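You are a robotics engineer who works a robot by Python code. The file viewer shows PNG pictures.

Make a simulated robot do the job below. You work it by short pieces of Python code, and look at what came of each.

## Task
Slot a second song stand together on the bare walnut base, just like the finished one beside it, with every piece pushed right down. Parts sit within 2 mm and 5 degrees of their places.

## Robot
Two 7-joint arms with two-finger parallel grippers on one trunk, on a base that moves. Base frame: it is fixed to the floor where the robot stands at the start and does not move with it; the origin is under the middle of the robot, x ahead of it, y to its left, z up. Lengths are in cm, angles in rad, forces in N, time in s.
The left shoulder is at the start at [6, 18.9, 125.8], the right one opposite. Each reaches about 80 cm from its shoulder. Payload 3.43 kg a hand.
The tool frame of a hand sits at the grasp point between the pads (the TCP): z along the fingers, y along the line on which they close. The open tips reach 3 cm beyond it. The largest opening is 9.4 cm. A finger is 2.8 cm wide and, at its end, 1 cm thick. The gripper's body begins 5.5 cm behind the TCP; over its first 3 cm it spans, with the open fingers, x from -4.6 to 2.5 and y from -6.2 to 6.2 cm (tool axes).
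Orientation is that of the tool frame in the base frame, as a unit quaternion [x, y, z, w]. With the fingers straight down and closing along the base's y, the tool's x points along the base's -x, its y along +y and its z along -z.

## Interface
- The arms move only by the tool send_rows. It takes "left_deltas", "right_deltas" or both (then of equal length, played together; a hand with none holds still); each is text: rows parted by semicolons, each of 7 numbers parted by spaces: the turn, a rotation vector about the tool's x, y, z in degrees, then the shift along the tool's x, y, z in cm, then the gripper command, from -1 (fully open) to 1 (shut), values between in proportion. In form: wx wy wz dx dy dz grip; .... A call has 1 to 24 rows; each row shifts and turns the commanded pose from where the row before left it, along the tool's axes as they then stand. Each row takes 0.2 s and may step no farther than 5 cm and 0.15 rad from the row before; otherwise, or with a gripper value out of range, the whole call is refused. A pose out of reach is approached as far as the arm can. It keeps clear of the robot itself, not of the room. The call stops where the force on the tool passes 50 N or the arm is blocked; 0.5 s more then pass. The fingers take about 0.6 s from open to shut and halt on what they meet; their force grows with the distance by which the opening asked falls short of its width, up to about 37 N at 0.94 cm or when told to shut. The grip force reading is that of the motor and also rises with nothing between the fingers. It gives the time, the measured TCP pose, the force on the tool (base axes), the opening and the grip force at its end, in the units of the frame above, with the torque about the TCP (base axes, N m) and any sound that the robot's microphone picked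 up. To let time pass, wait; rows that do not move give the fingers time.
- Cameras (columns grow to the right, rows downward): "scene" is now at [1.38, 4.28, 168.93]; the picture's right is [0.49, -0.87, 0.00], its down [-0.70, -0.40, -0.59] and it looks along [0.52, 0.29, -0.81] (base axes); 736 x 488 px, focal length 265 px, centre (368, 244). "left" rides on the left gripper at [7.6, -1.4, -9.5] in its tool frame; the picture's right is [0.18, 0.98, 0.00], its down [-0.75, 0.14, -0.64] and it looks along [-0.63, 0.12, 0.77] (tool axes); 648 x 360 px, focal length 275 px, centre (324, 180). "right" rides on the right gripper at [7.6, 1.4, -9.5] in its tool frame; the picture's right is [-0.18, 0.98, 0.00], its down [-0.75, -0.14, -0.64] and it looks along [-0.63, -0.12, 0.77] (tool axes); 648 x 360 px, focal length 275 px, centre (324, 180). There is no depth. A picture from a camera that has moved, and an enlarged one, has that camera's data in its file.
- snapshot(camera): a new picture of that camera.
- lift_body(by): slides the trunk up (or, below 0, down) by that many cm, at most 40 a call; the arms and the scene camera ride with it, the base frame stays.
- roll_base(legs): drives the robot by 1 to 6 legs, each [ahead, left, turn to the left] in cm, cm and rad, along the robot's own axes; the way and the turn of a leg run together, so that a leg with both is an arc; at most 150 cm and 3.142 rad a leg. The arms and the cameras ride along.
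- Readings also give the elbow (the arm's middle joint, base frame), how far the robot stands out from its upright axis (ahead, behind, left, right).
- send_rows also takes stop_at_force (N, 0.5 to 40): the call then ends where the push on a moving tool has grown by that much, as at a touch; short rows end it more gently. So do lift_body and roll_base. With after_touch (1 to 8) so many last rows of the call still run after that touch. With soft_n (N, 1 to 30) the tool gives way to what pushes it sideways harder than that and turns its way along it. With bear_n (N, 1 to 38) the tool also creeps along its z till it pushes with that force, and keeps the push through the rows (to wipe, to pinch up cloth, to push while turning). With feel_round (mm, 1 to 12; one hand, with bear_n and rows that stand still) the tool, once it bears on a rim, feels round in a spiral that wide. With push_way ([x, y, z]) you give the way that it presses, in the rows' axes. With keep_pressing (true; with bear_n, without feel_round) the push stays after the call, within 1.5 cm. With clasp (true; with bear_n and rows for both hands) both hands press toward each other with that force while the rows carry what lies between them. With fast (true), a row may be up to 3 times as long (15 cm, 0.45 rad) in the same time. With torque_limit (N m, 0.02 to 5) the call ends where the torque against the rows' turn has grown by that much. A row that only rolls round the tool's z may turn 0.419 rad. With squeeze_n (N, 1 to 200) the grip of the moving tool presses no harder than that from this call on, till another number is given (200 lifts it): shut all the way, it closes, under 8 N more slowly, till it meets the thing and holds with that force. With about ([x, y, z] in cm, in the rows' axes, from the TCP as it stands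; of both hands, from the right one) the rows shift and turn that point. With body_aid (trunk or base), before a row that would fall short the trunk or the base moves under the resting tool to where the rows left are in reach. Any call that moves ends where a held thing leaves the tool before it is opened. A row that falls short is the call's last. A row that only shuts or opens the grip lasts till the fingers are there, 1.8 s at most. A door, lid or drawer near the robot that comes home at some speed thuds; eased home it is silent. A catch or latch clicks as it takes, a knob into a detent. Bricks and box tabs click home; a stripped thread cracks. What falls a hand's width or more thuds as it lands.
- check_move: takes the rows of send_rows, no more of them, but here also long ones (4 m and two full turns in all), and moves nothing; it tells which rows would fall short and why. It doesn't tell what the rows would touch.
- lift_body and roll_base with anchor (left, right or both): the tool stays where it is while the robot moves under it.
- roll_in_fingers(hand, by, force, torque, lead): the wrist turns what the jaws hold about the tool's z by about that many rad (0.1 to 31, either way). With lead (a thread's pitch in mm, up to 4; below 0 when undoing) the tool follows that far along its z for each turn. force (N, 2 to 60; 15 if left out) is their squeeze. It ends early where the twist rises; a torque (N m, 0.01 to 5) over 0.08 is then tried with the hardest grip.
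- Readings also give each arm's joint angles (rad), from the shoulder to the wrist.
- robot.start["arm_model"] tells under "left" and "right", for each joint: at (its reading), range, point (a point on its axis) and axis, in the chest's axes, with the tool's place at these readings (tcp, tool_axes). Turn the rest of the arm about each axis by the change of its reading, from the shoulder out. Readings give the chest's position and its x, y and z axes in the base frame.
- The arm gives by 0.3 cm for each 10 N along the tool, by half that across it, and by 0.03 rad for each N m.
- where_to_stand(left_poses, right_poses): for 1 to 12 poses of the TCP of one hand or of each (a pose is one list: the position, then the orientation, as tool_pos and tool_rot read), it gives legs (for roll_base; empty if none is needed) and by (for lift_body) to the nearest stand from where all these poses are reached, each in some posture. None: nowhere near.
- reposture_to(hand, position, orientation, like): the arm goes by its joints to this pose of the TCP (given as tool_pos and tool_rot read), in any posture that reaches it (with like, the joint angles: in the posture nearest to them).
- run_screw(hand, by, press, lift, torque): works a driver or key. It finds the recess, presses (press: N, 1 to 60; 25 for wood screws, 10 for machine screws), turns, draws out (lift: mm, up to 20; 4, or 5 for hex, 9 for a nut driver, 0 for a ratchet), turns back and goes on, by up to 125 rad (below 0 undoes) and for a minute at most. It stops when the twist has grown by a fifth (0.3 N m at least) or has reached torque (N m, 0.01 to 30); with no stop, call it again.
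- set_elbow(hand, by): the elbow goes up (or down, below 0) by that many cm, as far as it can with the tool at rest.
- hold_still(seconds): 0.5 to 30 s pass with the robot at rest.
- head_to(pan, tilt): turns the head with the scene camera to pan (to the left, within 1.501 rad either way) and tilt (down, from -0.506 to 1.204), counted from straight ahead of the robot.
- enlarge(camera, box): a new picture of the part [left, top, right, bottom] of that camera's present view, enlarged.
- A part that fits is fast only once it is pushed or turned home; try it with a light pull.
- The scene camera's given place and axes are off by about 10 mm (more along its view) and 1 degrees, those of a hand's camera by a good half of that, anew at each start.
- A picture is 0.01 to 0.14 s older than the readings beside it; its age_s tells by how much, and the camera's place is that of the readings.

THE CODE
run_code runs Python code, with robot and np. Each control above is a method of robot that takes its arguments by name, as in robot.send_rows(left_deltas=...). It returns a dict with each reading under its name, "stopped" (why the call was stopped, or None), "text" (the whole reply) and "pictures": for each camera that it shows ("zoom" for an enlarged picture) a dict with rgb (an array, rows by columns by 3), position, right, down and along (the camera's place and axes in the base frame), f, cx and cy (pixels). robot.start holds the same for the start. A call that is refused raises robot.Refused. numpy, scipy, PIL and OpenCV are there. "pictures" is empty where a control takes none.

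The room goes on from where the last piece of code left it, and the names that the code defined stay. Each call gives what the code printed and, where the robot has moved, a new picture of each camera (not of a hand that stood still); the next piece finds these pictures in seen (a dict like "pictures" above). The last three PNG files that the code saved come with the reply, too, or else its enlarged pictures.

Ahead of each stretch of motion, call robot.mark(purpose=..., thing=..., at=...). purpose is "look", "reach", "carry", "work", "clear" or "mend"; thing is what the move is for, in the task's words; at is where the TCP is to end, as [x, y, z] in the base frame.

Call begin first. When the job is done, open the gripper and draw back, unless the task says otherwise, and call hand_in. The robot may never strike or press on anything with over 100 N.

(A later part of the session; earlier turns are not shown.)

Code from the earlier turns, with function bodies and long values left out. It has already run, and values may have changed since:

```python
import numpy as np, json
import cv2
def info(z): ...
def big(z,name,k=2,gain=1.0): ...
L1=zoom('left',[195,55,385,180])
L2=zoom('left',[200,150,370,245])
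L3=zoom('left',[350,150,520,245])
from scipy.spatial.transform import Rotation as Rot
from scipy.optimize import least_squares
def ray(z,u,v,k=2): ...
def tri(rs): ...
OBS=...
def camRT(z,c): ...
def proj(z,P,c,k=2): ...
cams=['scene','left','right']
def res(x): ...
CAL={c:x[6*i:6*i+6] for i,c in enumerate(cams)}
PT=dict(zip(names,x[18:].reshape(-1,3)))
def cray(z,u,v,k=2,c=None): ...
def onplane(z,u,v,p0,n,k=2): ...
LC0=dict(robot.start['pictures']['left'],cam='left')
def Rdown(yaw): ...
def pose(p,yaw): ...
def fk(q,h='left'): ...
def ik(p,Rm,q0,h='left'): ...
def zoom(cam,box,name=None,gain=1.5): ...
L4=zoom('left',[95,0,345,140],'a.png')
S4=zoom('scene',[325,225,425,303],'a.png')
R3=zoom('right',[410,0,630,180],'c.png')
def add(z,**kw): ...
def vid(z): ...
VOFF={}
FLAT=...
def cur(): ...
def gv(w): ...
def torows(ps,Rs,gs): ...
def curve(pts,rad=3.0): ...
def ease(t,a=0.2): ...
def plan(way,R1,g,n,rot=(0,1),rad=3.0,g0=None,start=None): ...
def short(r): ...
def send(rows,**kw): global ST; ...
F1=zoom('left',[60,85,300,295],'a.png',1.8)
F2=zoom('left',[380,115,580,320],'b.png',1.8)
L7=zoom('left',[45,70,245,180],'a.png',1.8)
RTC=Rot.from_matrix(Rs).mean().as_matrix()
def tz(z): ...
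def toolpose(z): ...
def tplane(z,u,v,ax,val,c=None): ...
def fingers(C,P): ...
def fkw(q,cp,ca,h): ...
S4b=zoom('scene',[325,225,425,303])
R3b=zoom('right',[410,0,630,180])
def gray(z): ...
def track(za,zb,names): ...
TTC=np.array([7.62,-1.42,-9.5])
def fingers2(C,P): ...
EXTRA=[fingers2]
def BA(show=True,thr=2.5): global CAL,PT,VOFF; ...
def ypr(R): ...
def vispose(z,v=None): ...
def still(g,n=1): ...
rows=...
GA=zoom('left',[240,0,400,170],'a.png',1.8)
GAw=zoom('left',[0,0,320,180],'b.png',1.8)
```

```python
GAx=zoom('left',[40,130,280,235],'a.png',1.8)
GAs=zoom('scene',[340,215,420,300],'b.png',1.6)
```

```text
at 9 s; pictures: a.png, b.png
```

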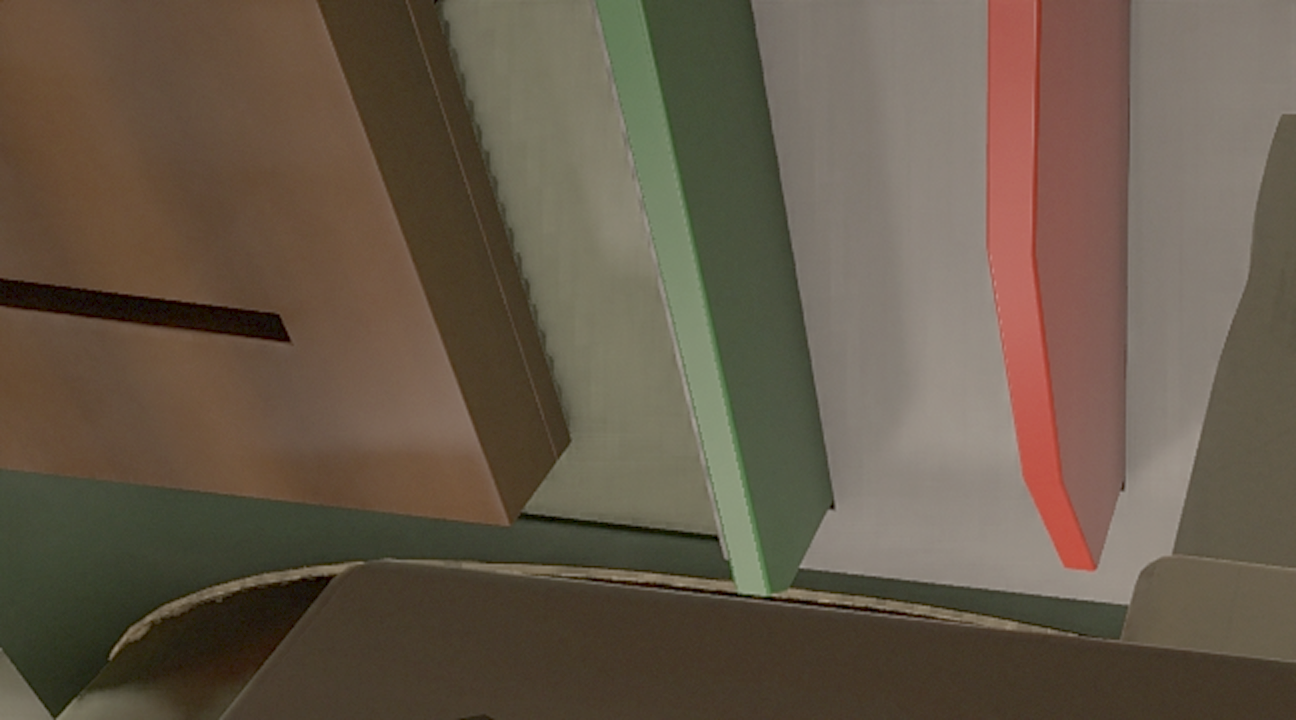

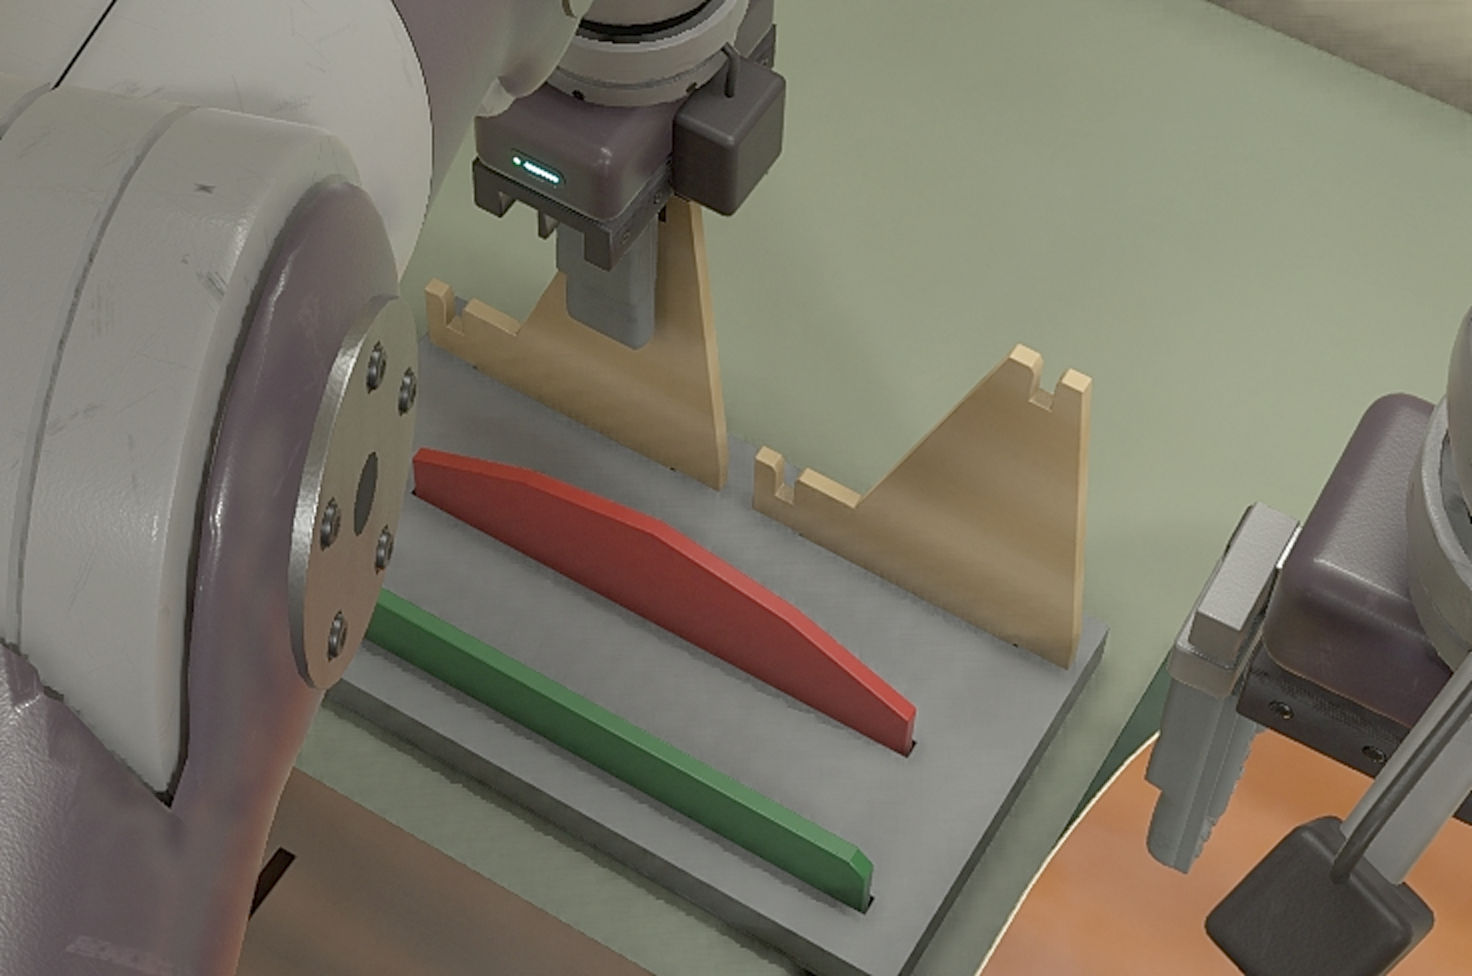

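```python
add(GAw,SL_fl=(72,43),SL_fr=(93,93))
add(GAx,SR_fl=(280,314),SR_fr=(292,342),B_fr=(511,526),R_rt=(1060,567),K_nr=(724,558),Bb_fr=(571,440),G_r0b=(835,510))
add(L7,Bb_fr=(877,512),G_r0b=(1147,568))
BA(False)
pA,RA=vispose(GAw);print(pA,ypr(RA))
for n in ['A_toe0','A_heel','A_tabf','A_tabb','A_knee','A_topf','A_topb']: print(n,PT[n],RA.inv().apply(PT[n]-pA))
zk=RA.inv().apply(PT['A_knee']-pA)[2]
print(tplane(GA,688,97,2,zk),tplane(GA,732,104,2,zk))
rows=plan([pA+[0,0,8.5]],RA,1,8,start=(pA,RA))
robot.mark(purpose='carry',thing='first side piece',at=[53.3,45.3,91.4])
send(rows)
HA=zoom('left',[240,0,400,170],'a.png',1.8)
HAs=zoom('scene',[340,200,420,280],'b.png',1.6)
HAr=zoom('right',[470,60,648,220],'c.png',1.8)
```

```text
cost 120.41180031029178 333
scene [ 1.252 -0.641  2.173] [-0.476 -1.255 -0.595] sd [0.184 0.171 0.19 ] [0.101 0.111 0.102]
left [0.126 0.172 0.459] [0.126 0.388 0.132] sd [0.021 0.051 0.085] [0.075 0.09  0.082]
right [ 0.544 -0.257  0.099] [-0.508  0.02   0.037] sd [0.126 0.128 0.135] [0.121 0.127 0.119]
G_r0 [62.707 28.853 80.134] [0.06 0.06 0.11] [('scene', 981, 955, array([-2.6, -0.1]))]
G_rt [62.786 29.464 82.904] [0.05 0.06 0.11] [('scene', 967, 884, array([-0.2,  3.3]))]
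R_lt [68.689 49.249 82.237] [0.06 0.06 0.11] [('left', 1001, 560, array([ 0.5, -4. ]))]
A_topb [74.041 41.661 95.068] [0.05 0.05 0.1 ] [('right', 973, 668, array([ 0.6, -3.5])), ('left', 715, 585, array([ 0.6, -2.7]))]
F_nr [60.052 53.384 80.513] [0.06 0.06 0.1 ] [('right', 1227, 13, array([0.7, 3. ]))]
F_fr [72.515 57.624 80.515] [0.07 0.07 0.11] [('right', 1180, 362, array([1. , 2.8]))]
[74.351 44.166 91.09 ] [-91.62   0.15   0.2 ]
A_toe0 [74.096 52.188 80.38 ] [ 7.976 -0.452 10.738]
A_heel [73.983 40.27  80.24 ] [-3.941 -0.228 10.837]
A_tabf [74.128 50.388 80.163] [ 6.177 -0.368 10.948]
A_tabb [73.951 42.111 80.164] [-2.102 -0.312 10.92 ]
A_knee [74.113 48.438 83.382] [ 4.238 -0.337  7.723]
A_topf [74.063 44.049 95.139] [-0.111 -0.296 -4.049]
A_topb [74.041 41.661 95.068] [-2.499 -0.251 -3.986]
[ 4.328 -0.263  7.723] [4.354 0.311 7.723]
t 10.8 stop None pos [74.34 44.2  99.64] yaw/tilt [-91.62   0.32   0.17] F [-0.1, -0.3, -0.6] T [-0.02, -0.01, 0.02] w 0.96 37.4 q [0.304, 0.852, 0.527, 0.932, -0.005, 0.831, -1.902]
   | left joints allow a turn about the tool's z of: [1.047, -4.887]
at 11 s; pictures: scene, left, a.png, b.png, c.png
```

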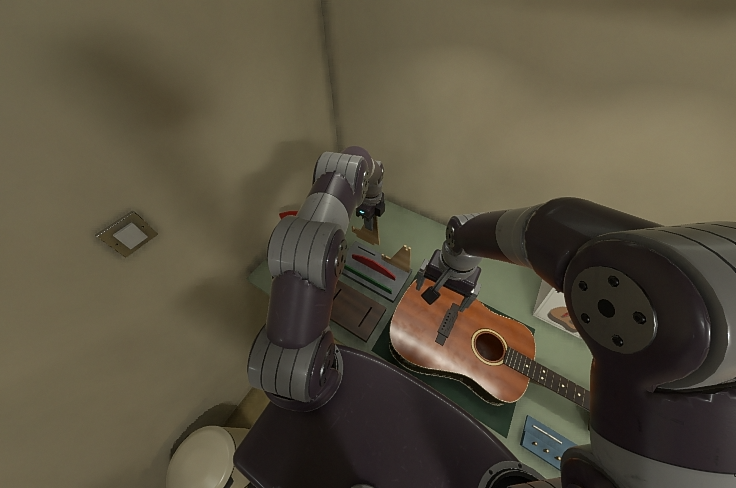

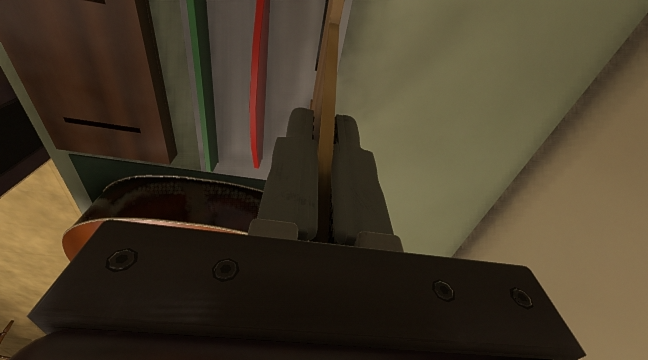

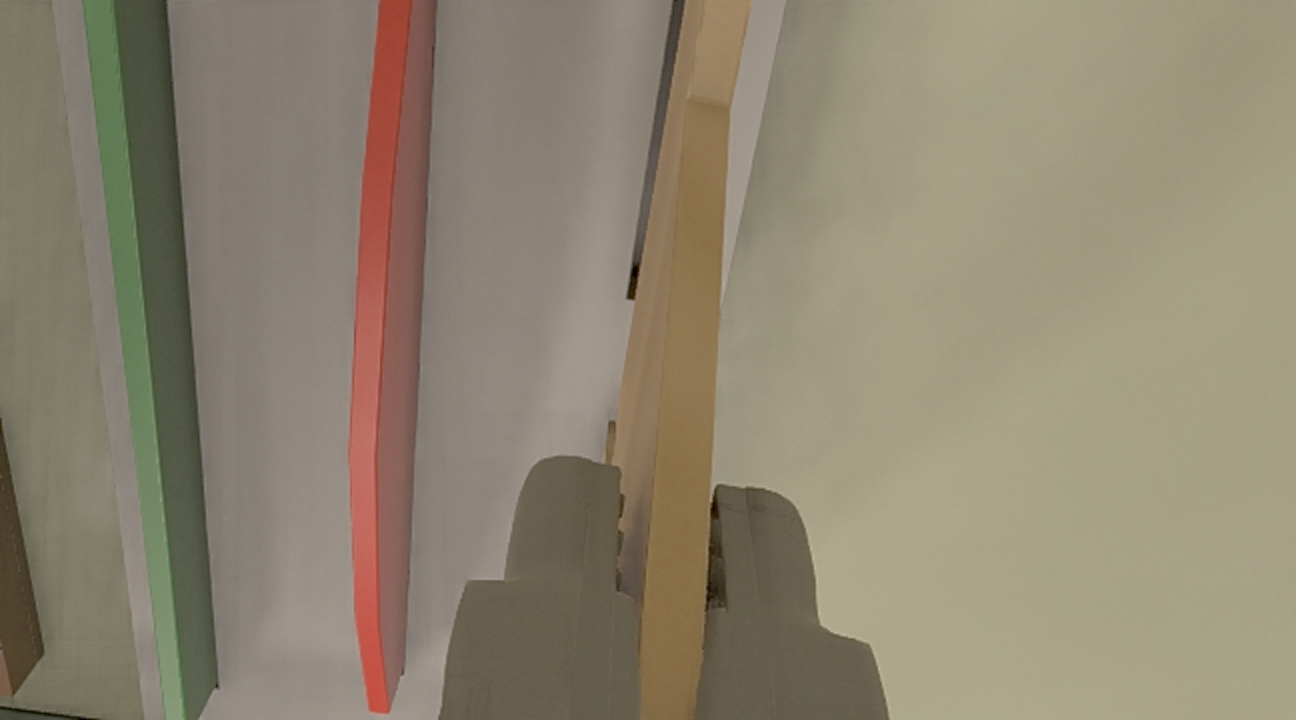

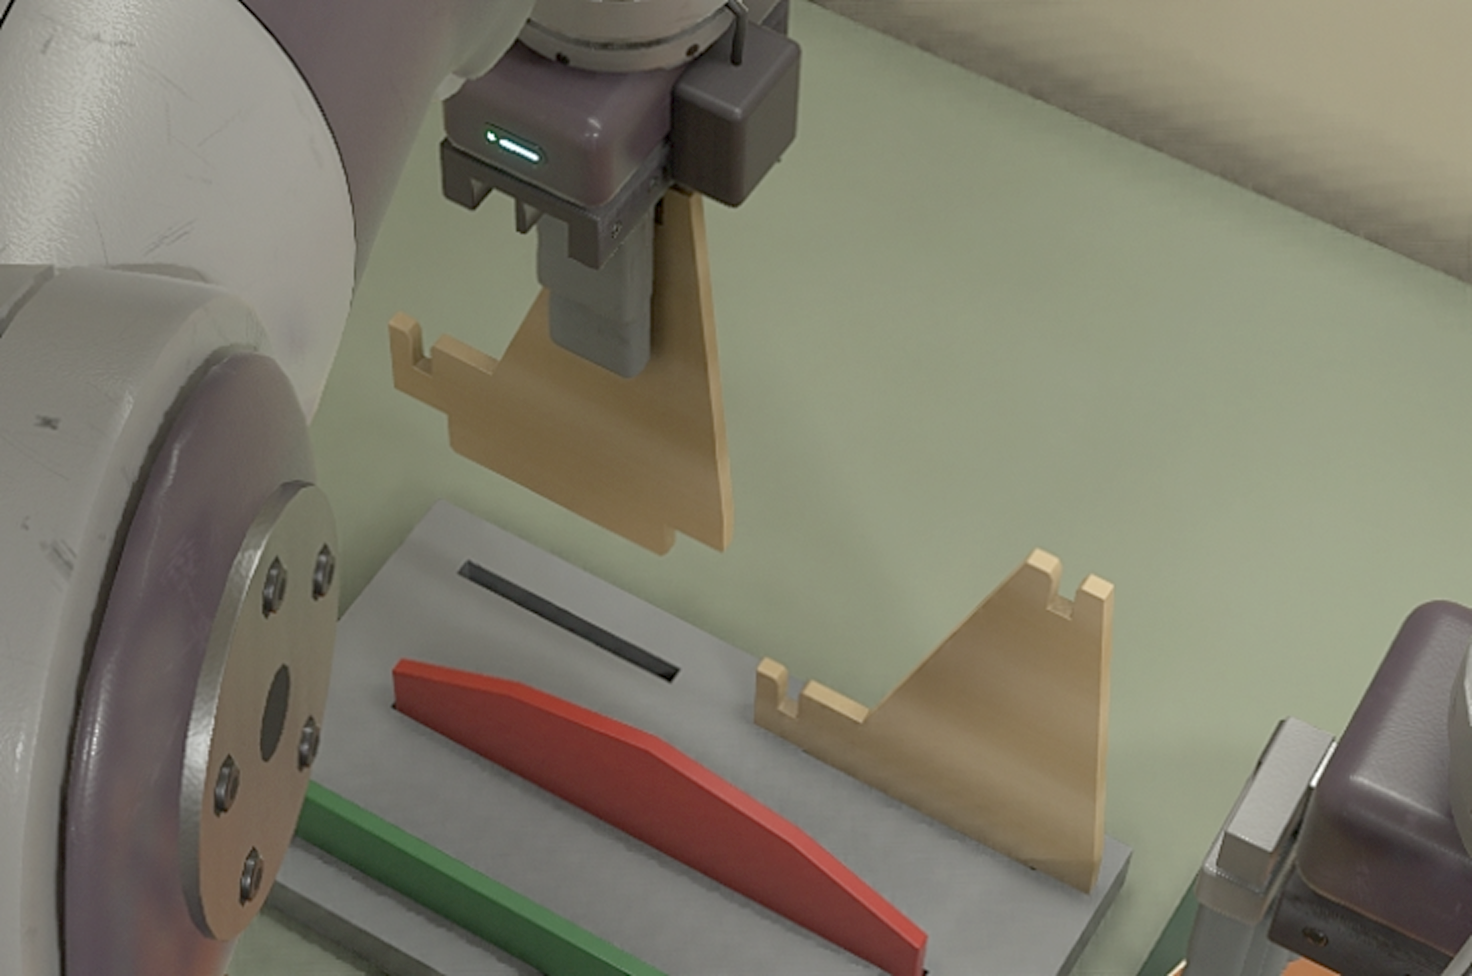

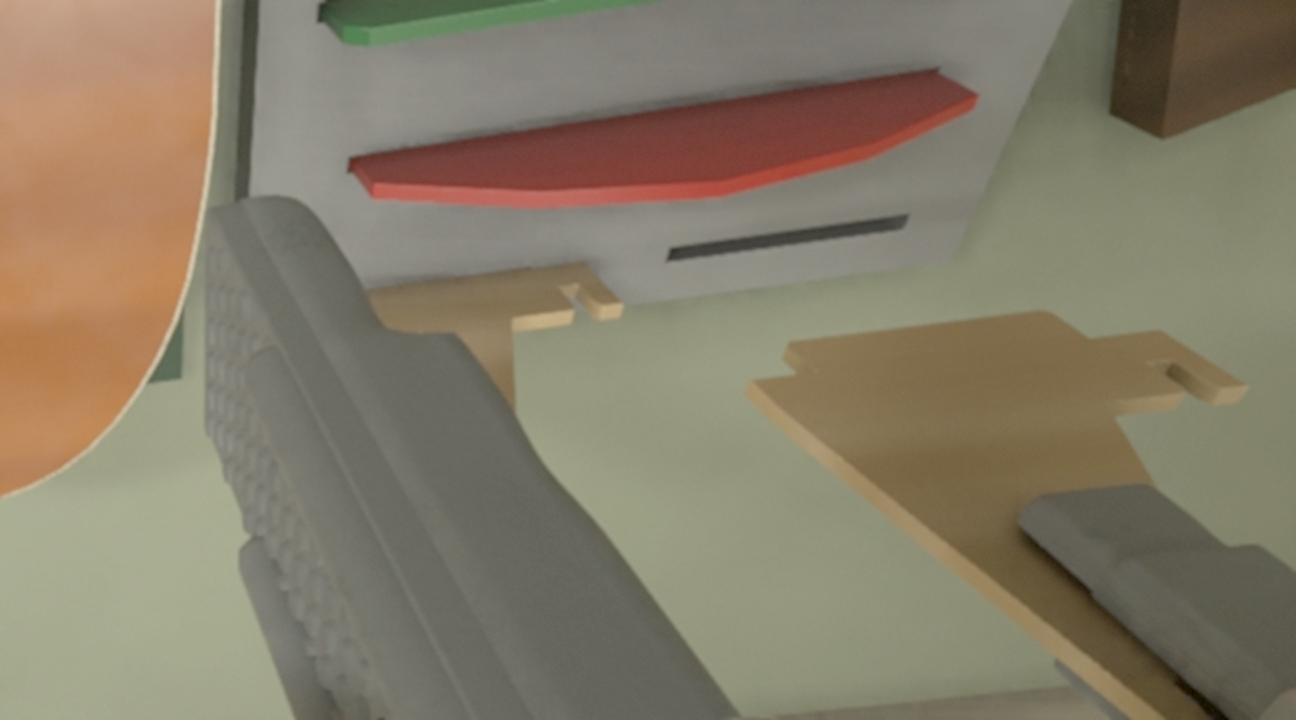

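```python
HAw=zoom('left',[20,0,330,180],'a.png',1.8)
HAs2=zoom('scene',[345,218,392,258],'b.png',1.6)
HAr2=zoom('right',[560,105,648,165],'c.png',1.8)
```

```text
at 11 s; pictures: a.png, b.png, c.png
```

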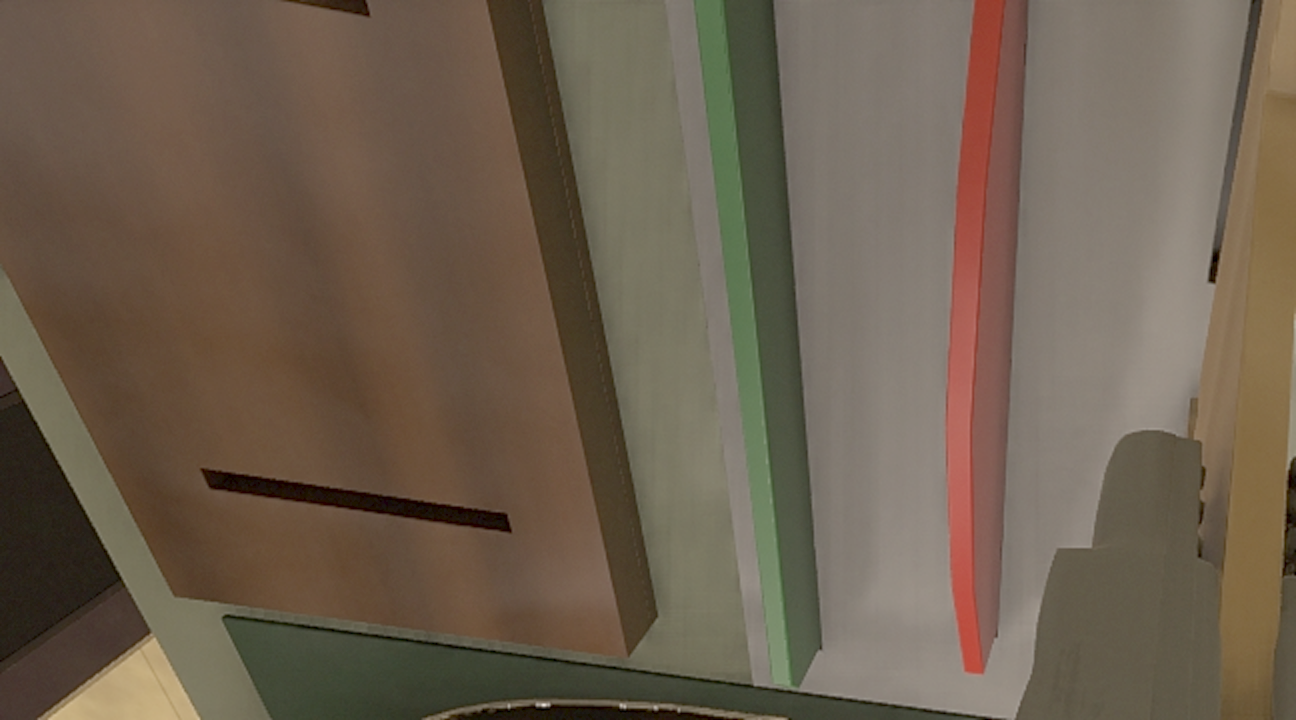

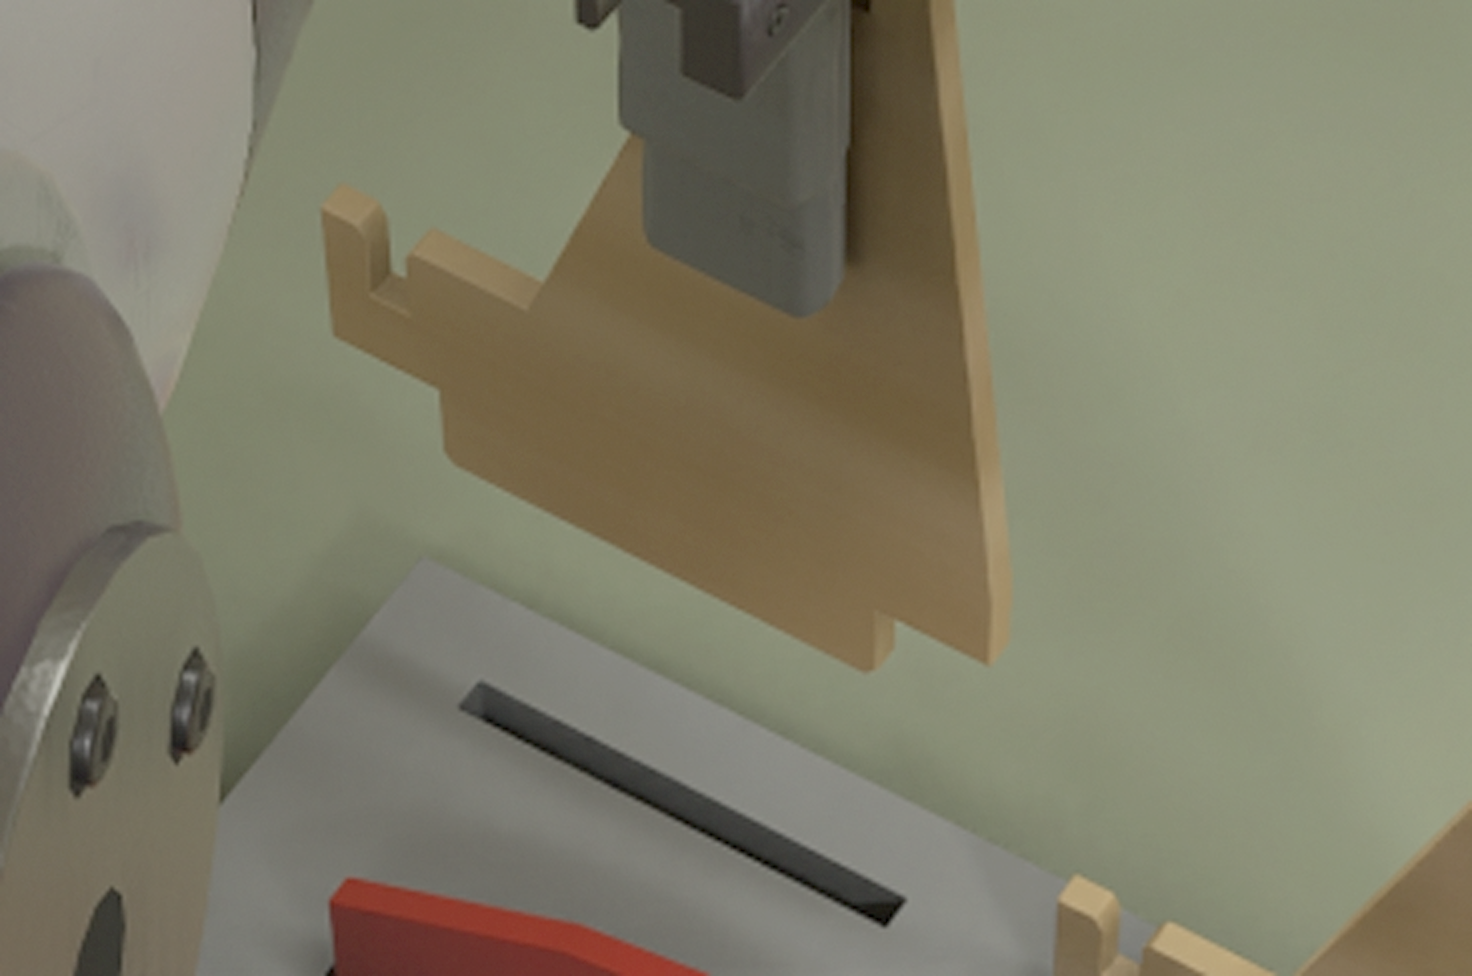

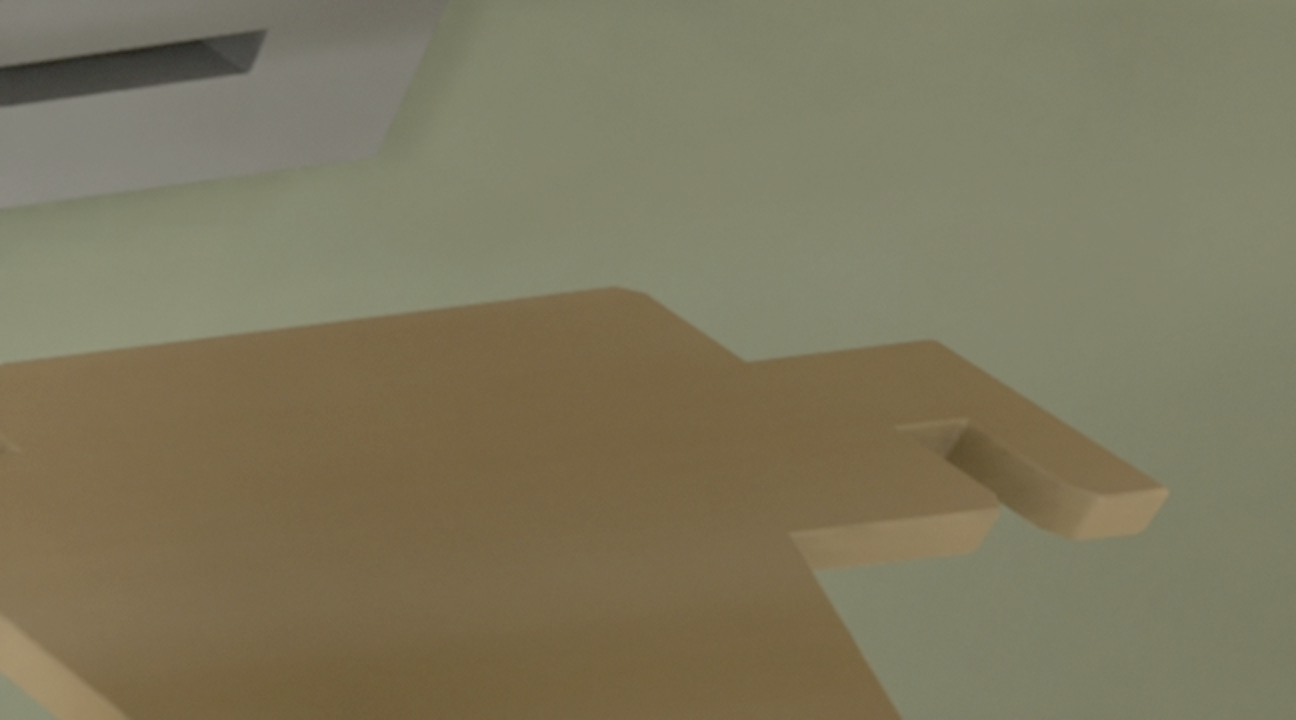

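```python
add(HAw,SL_fr=(370,16),SR_nl=(200,468),SR_nr=(210,489),SR_fl=(506,514),SR_fr=(512,533),B_nr=(175,596),B_fr=(628,658),Bb_fr=(658,616),K_nr=(753,683),R_rt=(964,671),G_r0b=(823,650),A_tabb=(1208,282),Bs_toe0=(1191,398))
add(HAs2,A_tabf=(458,706),A_tabb=(888,927),KA_bl=(480,681),KA_br=(907,900),K_fl=(422,557),R_lt=(331,902),Bs_toe1=(1058,896))
add(HAs,Bs_topb=(1106,595),Bs_topf=(1027,559),Bs_heel=(1090,894),K_fr=(1132,850),R_rt=(920,948),Bs_knee=(862,723),Bs_toe0=(754,722),R_top=(647,745))
add(HAr,A_tabb=(668,249),A_tabf=(909,213),KA_bl=(903,227),KA_br=(666,263),K_fl=(954,259),R_rt=(371,184),R_lt=(977,95),F_fr=(1164,137),Bs_knee=(511,318),Bs_toe1=(622,305),R_r0=(353,159),R_l0=(935,70))
for n in ('A_tabf','A_tabb'): OBS[n]=[o for o in OBS[n] if any(o[0] is z for z in (HAw,HAs2,HAr))]
FLAT[1][0].extend(['KA_bl','KA_br','K_fl'])
BA(False)
def cfull(z): return CAL[z['cam']]+VOFF.get(vid(z),np.zeros(6))
def vray(z,u,v): return cray(z,u,v,2,cfull(z))
def vplane(z,u,v,p0,n):
    o,d=vray(z,u,v);n=np.array(n,float);return o+d*((np.array(p0)-o)@n)/(d@n)
pH,RH=vispose(HAw);print(pH,ypr(RH))
for n,a,b in [('toe0',(HAs2,333,335),(HAr2,935,339)),('tabf',(HAs2,440,390),(HAr2,747,362)),('tabf1',(HAs2,444,450),(HAr2,645,293)),('tabf2',(HAs2,456,464),(HAr2,616,286)),('tabb',(HAs2,876,612),(HAr,812,373)),('tabb2',(HAs2,865,672),(HAr,791,342)),('heel',(HAs2,990,668),(HAr,751,381)),('knee',(HAs2,526,310),(HAr2,789,532)),('toe1',(HAs2,321,208),(HAr2,1170,490)),('n1',(HAs2,372,293),(HAr2,968,418))]:
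    P,e=tri([vray(*a),vray(*b)])
    f=lambda o: RH.inv().apply(vplane(*o,pH+RH.apply([0,-.28,0]),RH.apply([0,1,0]))-pH)
    print(n,RH.inv().apply(P-pH),round(e[0],3),f(a),f(b))
for n in PT:
    if n[:2] in('SL','SR','B_','KA') or n[:5]=='A_tab':print(n,PT[n])
```

```text
cost 145.887453351122 401
scene [ 1.296 -0.582  2.202] [-0.447 -1.285 -0.59 ] sd [0.176 0.168 0.183] [0.098 0.106 0.099]
left [0.123 0.172 0.457] [0.134 0.406 0.142] sd [0.02  0.05  0.084] [0.071 0.085 0.08 ]
right [ 0.58  -0.3    0.105] [-0.528  0.002  0.078] sd [0.111 0.121 0.129] [0.115 0.12  0.112]
G_r0 [62.702 28.868 80.127] [0.05 0.05 0.11] [('scene', 981, 955, array([-2.6, -0.1]))]
G_rt [62.782 29.479 82.899] [0.05 0.05 0.11] [('scene', 967, 884, array([-0.2,  3.2]))]
R_r0 [68.235 30.257 80.14 ] [0.05 0.05 0.11] [('scene', 1026, 808, array([-2.9, -0.9]))]
R_lt [68.683 49.26  82.231] [0.05 0.05 0.11] [('left', 1001, 560, array([ 0.3, -4.1]))]
R_rt [68.233 30.317 82.352] [0.05 0.05 0.1 ] [('left', 1060, 567, array([2.6, 0.3]))]
A_topb [74.03  41.672 95.066] [0.04 0.05 0.09] [('right', 973, 668, array([ 0.5, -3.5])), ('left', 715, 585, array([ 0.5, -2.9]))]
Bs_topb [73.702 28.472 95.13 ] [0.06 0.06 0.1 ] [('scene', 1106, 595, array([-0.3,  2.6]))]
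F_nr [60.045 53.398 80.513] [0.05 0.05 0.1 ] [('right', 1227, 13, array([0.8, 2.9]))]
[74.309 44.205 99.551] [-91.63   0.22   0.1 ]
toe0 [ 8.042 -0.334 10.801] 0.015 [ 8.099 -0.28  10.913] [ 8.097 -0.28  10.846]
tabf [ 5.996 -0.38  10.75 ] 0.019 [ 6.089 -0.28  10.942] [ 6.104 -0.28  10.848]
tabf1 [ 6.064 -0.31  12.402] 0.009 [ 6.094 -0.28  12.467] [ 6.091 -0.28  12.427]
tabf2 [ 5.814 -0.36  12.539] 0.005 [ 5.878 -0.28  12.678] [ 5.915 -0.28  12.639]
tabb [-1.873 -0.235 10.967] 0.061 [-1.851 -0.28  11.004] [-1.992 -0.28  10.817]
tabb2 [-1.768 -0.415 12.438] 0.018 [-1.673 -0.28  12.689] [-1.647 -0.28  12.591]
heel [-4.017 -0.517 10.535] 0.032 [-3.86  -0.28  10.968] [-3.824 -0.28  10.791]
knee [ 4.302 -0.341  7.705] 0.023 [ 4.366 -0.28   7.838] [ 4.349 -0.28   7.744]
toe1 [ 7.994 -0.385  7.618] 0.03 [ 8.106 -0.28   7.831] [ 8.098 -0.28   7.696]
n1 [ 7.221 -0.343  9.246] 0.009 [ 7.262 -0.28   9.328] [ 7.323 -0.28   9.338]
B_nl [44.634 50.017 80.513]
B_nr [44.151 28.077 80.517]
B_fl [57.77  49.765 80.513]
B_fr [57.287 27.777 80.504]
SL_nl [47.083 45.822 80.51 ]
SL_nr [47.068 45.178 80.521]
SL_fl [55.164 45.664 80.506]
SL_fr [55.149 45.01  80.52 ]
SR_nl [46.779 32.82  80.52 ]
SR_nr [46.78  32.175 80.522]
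SR_fl [54.875 32.634 80.519]
SR_fr [54.856 31.998 80.519]
A_tabb [73.96  42.099 80.102]
A_tabf [74.115 50.403 80.127]
KA_bl [74.712 50.358 80.141]
KA_br [74.519 42.076 80.167]
at 11 s; pictures: none, as the robot has not moved
```

```python
rows=plan([[66,44.8,100.4],[53.2,45.375,98.5],[53.2,45.375,93.7]],Rdown(-1.25),1,18,rot=(0,0.8),start=(pH,RH),rad=4)
print(robot.check_move(left_deltas=rows)['text'])
robot.mark(purpose='carry',thing='first side piece into the left slot of the walnut base',at=[53.2,45.4,91.4])
send(rows)
PA=zoom('left',[270,0,390,125],'a.png',1.8)
PAw=zoom('left',[30,0,420,200],'b.png',1.8)
PAs=zoom('scene',[305,255,400,345],'c.png',1.6)
```

```text
every row is in reach
t 14.9 stop None pos [53.34 45.32 93.68] yaw/tilt [-1.37  0.12 -0.11] F [-0.2, -0.1, -0.5] T [0.01, -0.01, -0.02] w 0.96 37.1 q [0.539, 0.4, 0.988, 1.538, -0.007, 0.215, -0.557]
   | left joints allow a turn about the tool's z of: [2.443, -3.491]
at 15 s; pictures: scene, left, a.png, b.png, c.png
```

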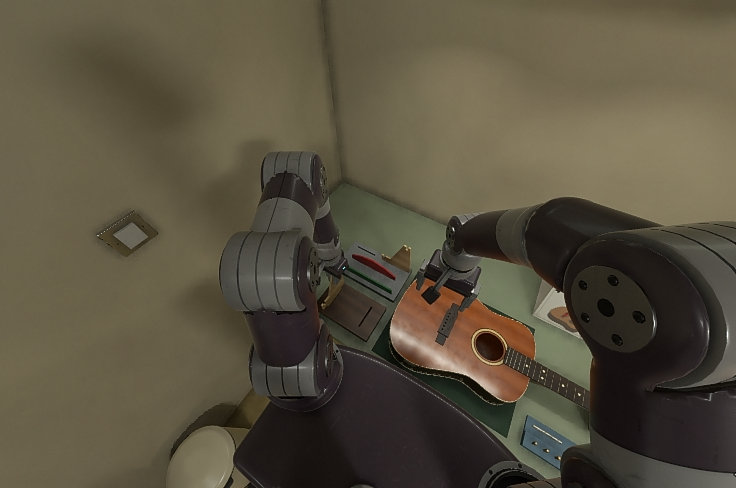

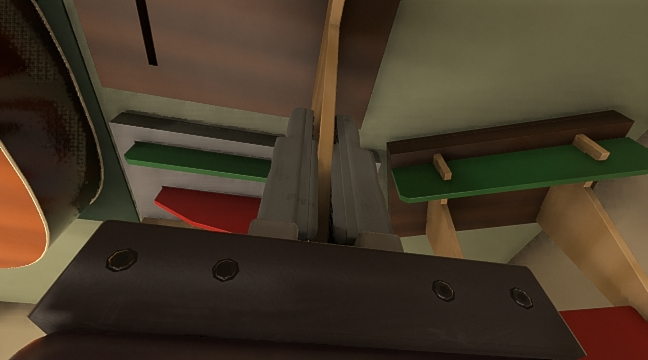

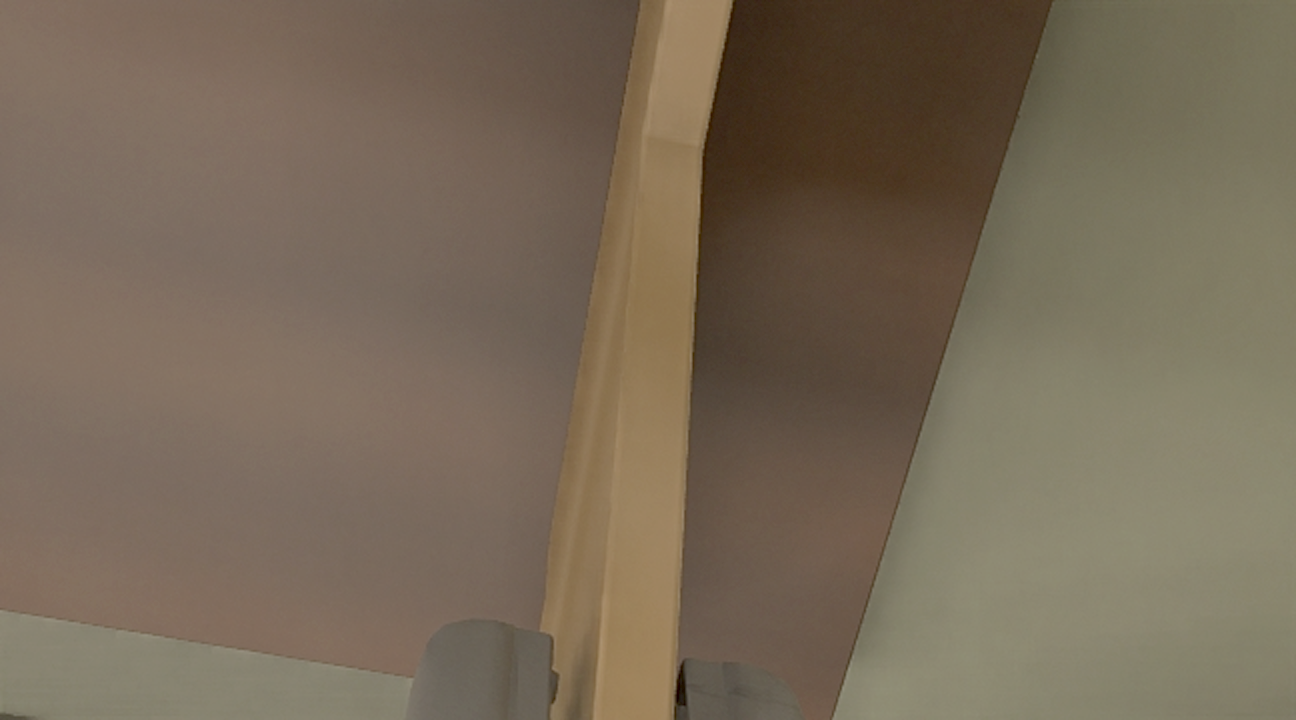

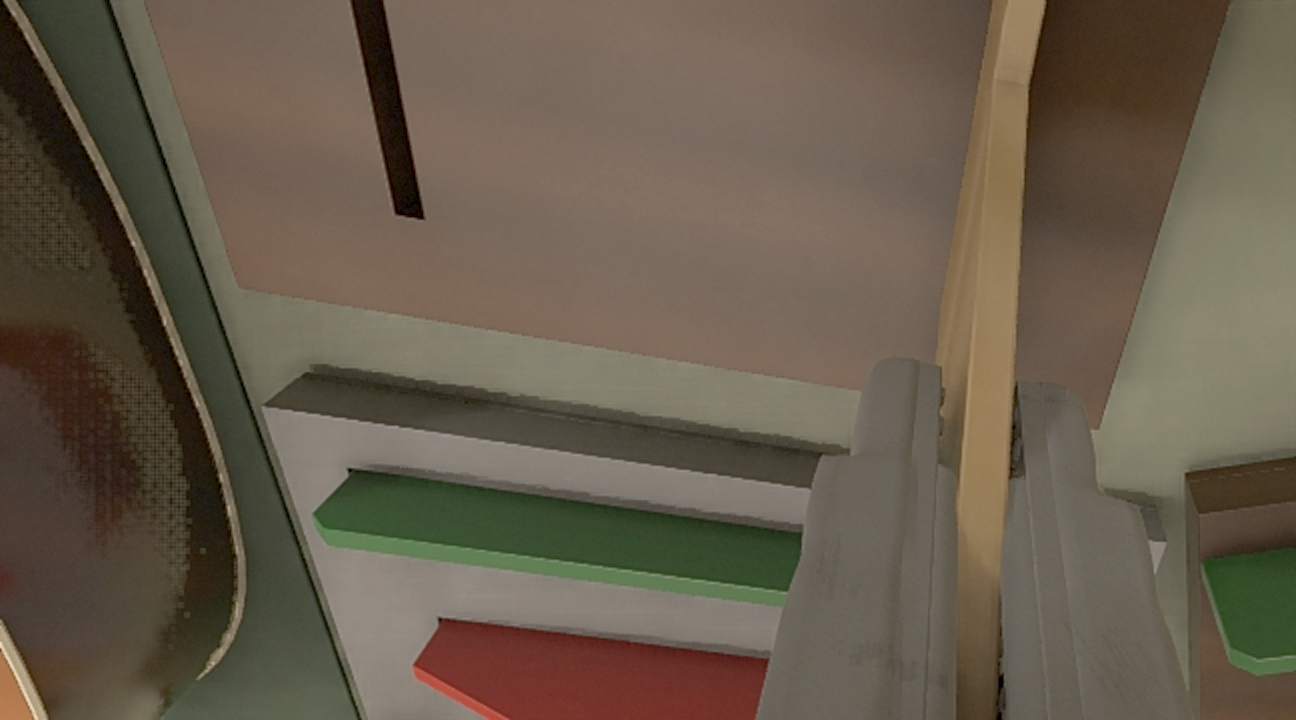

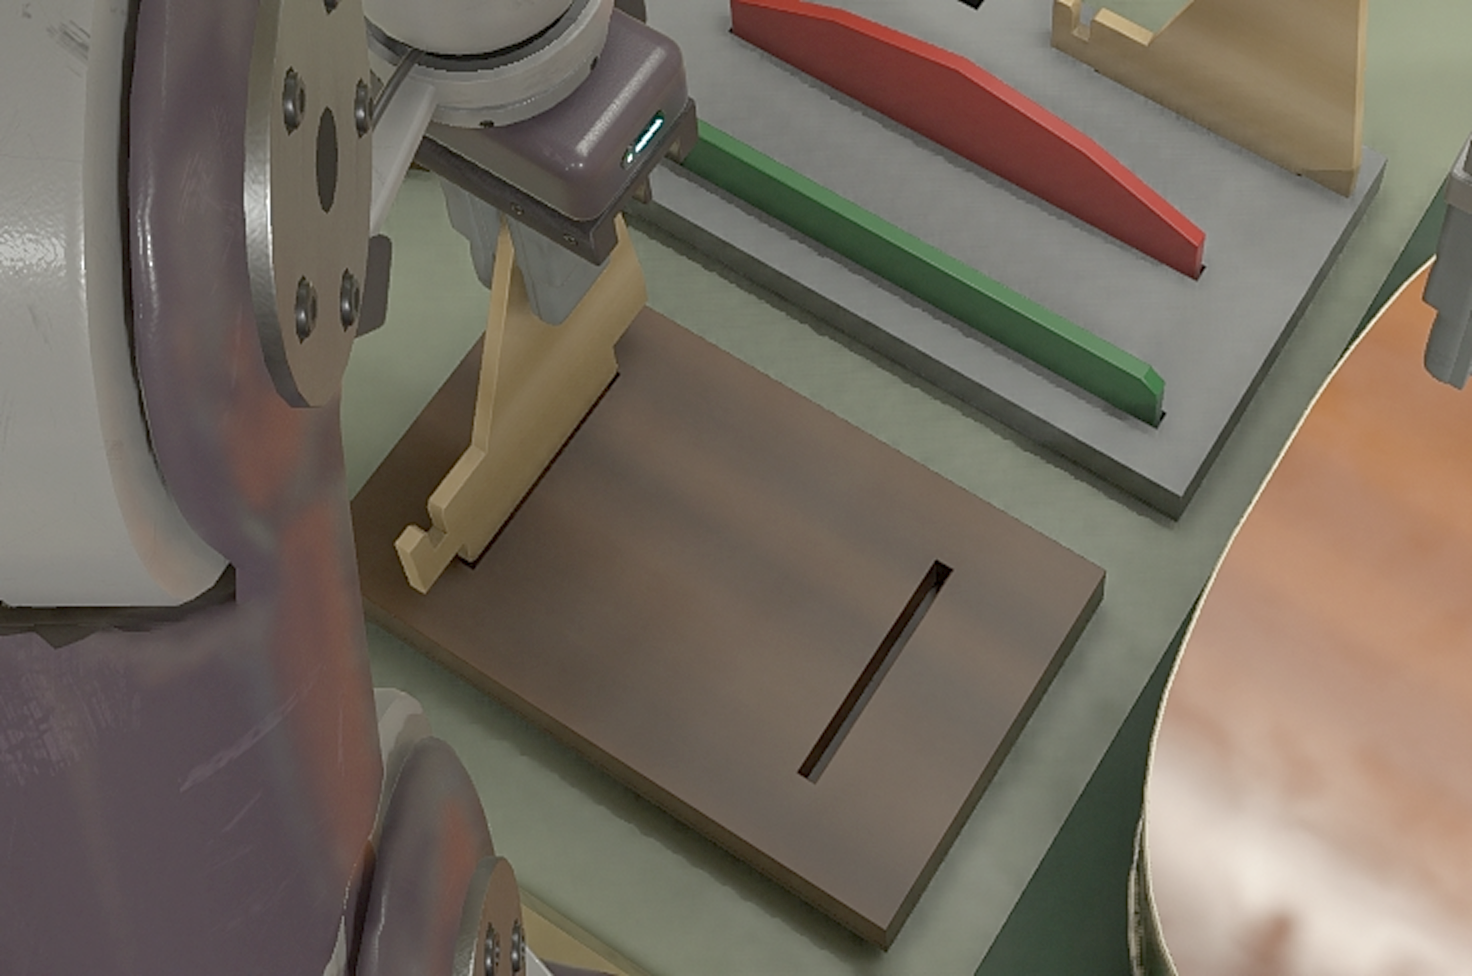

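```python
PAf=zoom('left',[350,95,648,260],'a.png',1.8)
PAs2=zoom('scene',[312,280,352,314],'b.png',1.8)
add(PAw,SR_fr=(395,214),SR_fl=(425,220),B_fr=(238,287),K_nr=(263,405),G_r0=(354,469),R_r0=(443,619),R_rt=(414,665),K_nl=(1166,542),F_nr=(1197,514),G_rt=(325,529))
add(PAs,B_fr=(1106,572),B_nr=(887,930),SR_fl=(936,560),SR_fr=(954,570),SR_nl=(797,773),SR_nr=(815,784),K_nr=(1181,497),SL_nr=(473,569),K_fr=(1388,159),R_rt=(1199,246))
BA(False)
pP,RP=vispose(PAw);print(pP,ypr(RP))
for n in ('SL_nl','SL_nr','SL_fl','SL_fr'): print(n,RP.inv().apply(PT[n]-pP))
print('tab edge',tplane(PA,640,0,2,12.62),tplane(PA,596,270,2,12.62),tplane(PA,551,530,2,12.62))
print('knee',tplane(PA,644,135,2,7.77),tplane(PA,704,146,2,7.77))
```

```text
cost 154.4019718210543 447
scene [ 1.285 -0.56   2.195] [-0.432 -1.277 -0.597] sd [0.172 0.164 0.176] [0.095 0.104 0.095]
left [0.123 0.165 0.444] [0.119 0.415 0.143] sd [0.02  0.049 0.081] [0.068 0.082 0.079]
right [ 0.574 -0.3    0.106] [-0.535 -0.001  0.077] sd [0.109 0.12  0.127] [0.113 0.119 0.111]
G_r0 [62.715 28.867 80.102] [0.05 0.05 0.1 ] [('scene', 981, 955, array([-2.7,  0. ]))]
G_rt [62.792 29.475 82.87 ] [0.05 0.05 0.1 ] [('scene', 967, 884, array([-0.2,  3.6]))]
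R_r0 [68.254 30.255 80.125] [0.05 0.05 0.1 ] [('scene', 1026, 808, array([-2.8, -1. ]))]
R_lt [68.696 49.262 82.217] [0.05 0.05 0.1 ] [('left', 1001, 560, array([ 0.4, -4.1]))]
R_rt [68.247 30.313 82.335] [0.04 0.05 0.1 ] [('left', 1060, 567, array([3. , 0.1]))]
A_topb [74.04  41.67  95.059] [0.04 0.05 0.09] [('right', 973, 668, array([ 0.5, -3.6])), ('left', 715, 585, array([ 0.5, -2.9]))]
Bs_topb [73.711 28.468 95.122] [0.05 0.05 0.1 ] [('scene', 1106, 595, array([-0.3,  2.6]))]
F_nr [60.062 53.39  80.504] [0.05 0.05 0.1 ] [('right', 1227, 13, array([0.5, 3.2]))]
[53.181 45.32  93.672] [-1.32  0.07 -0.05]
SL_nl [ 6.089  0.371 13.178]
SL_nr [ 6.086 -0.266 13.17 ]
SL_fl [-1.996  0.401 13.173]
SL_fr [-1.996 -0.253 13.16 ]
tab edge [ 4.821 -0.303 12.62 ] [ 1.859 -0.287 12.62 ] [-1.628 -0.306 12.62 ]
knee [ 4.305 -0.259  7.77 ] [4.319 0.322 7.77 ]
at 15 s; pictures: a.png, b.png
```

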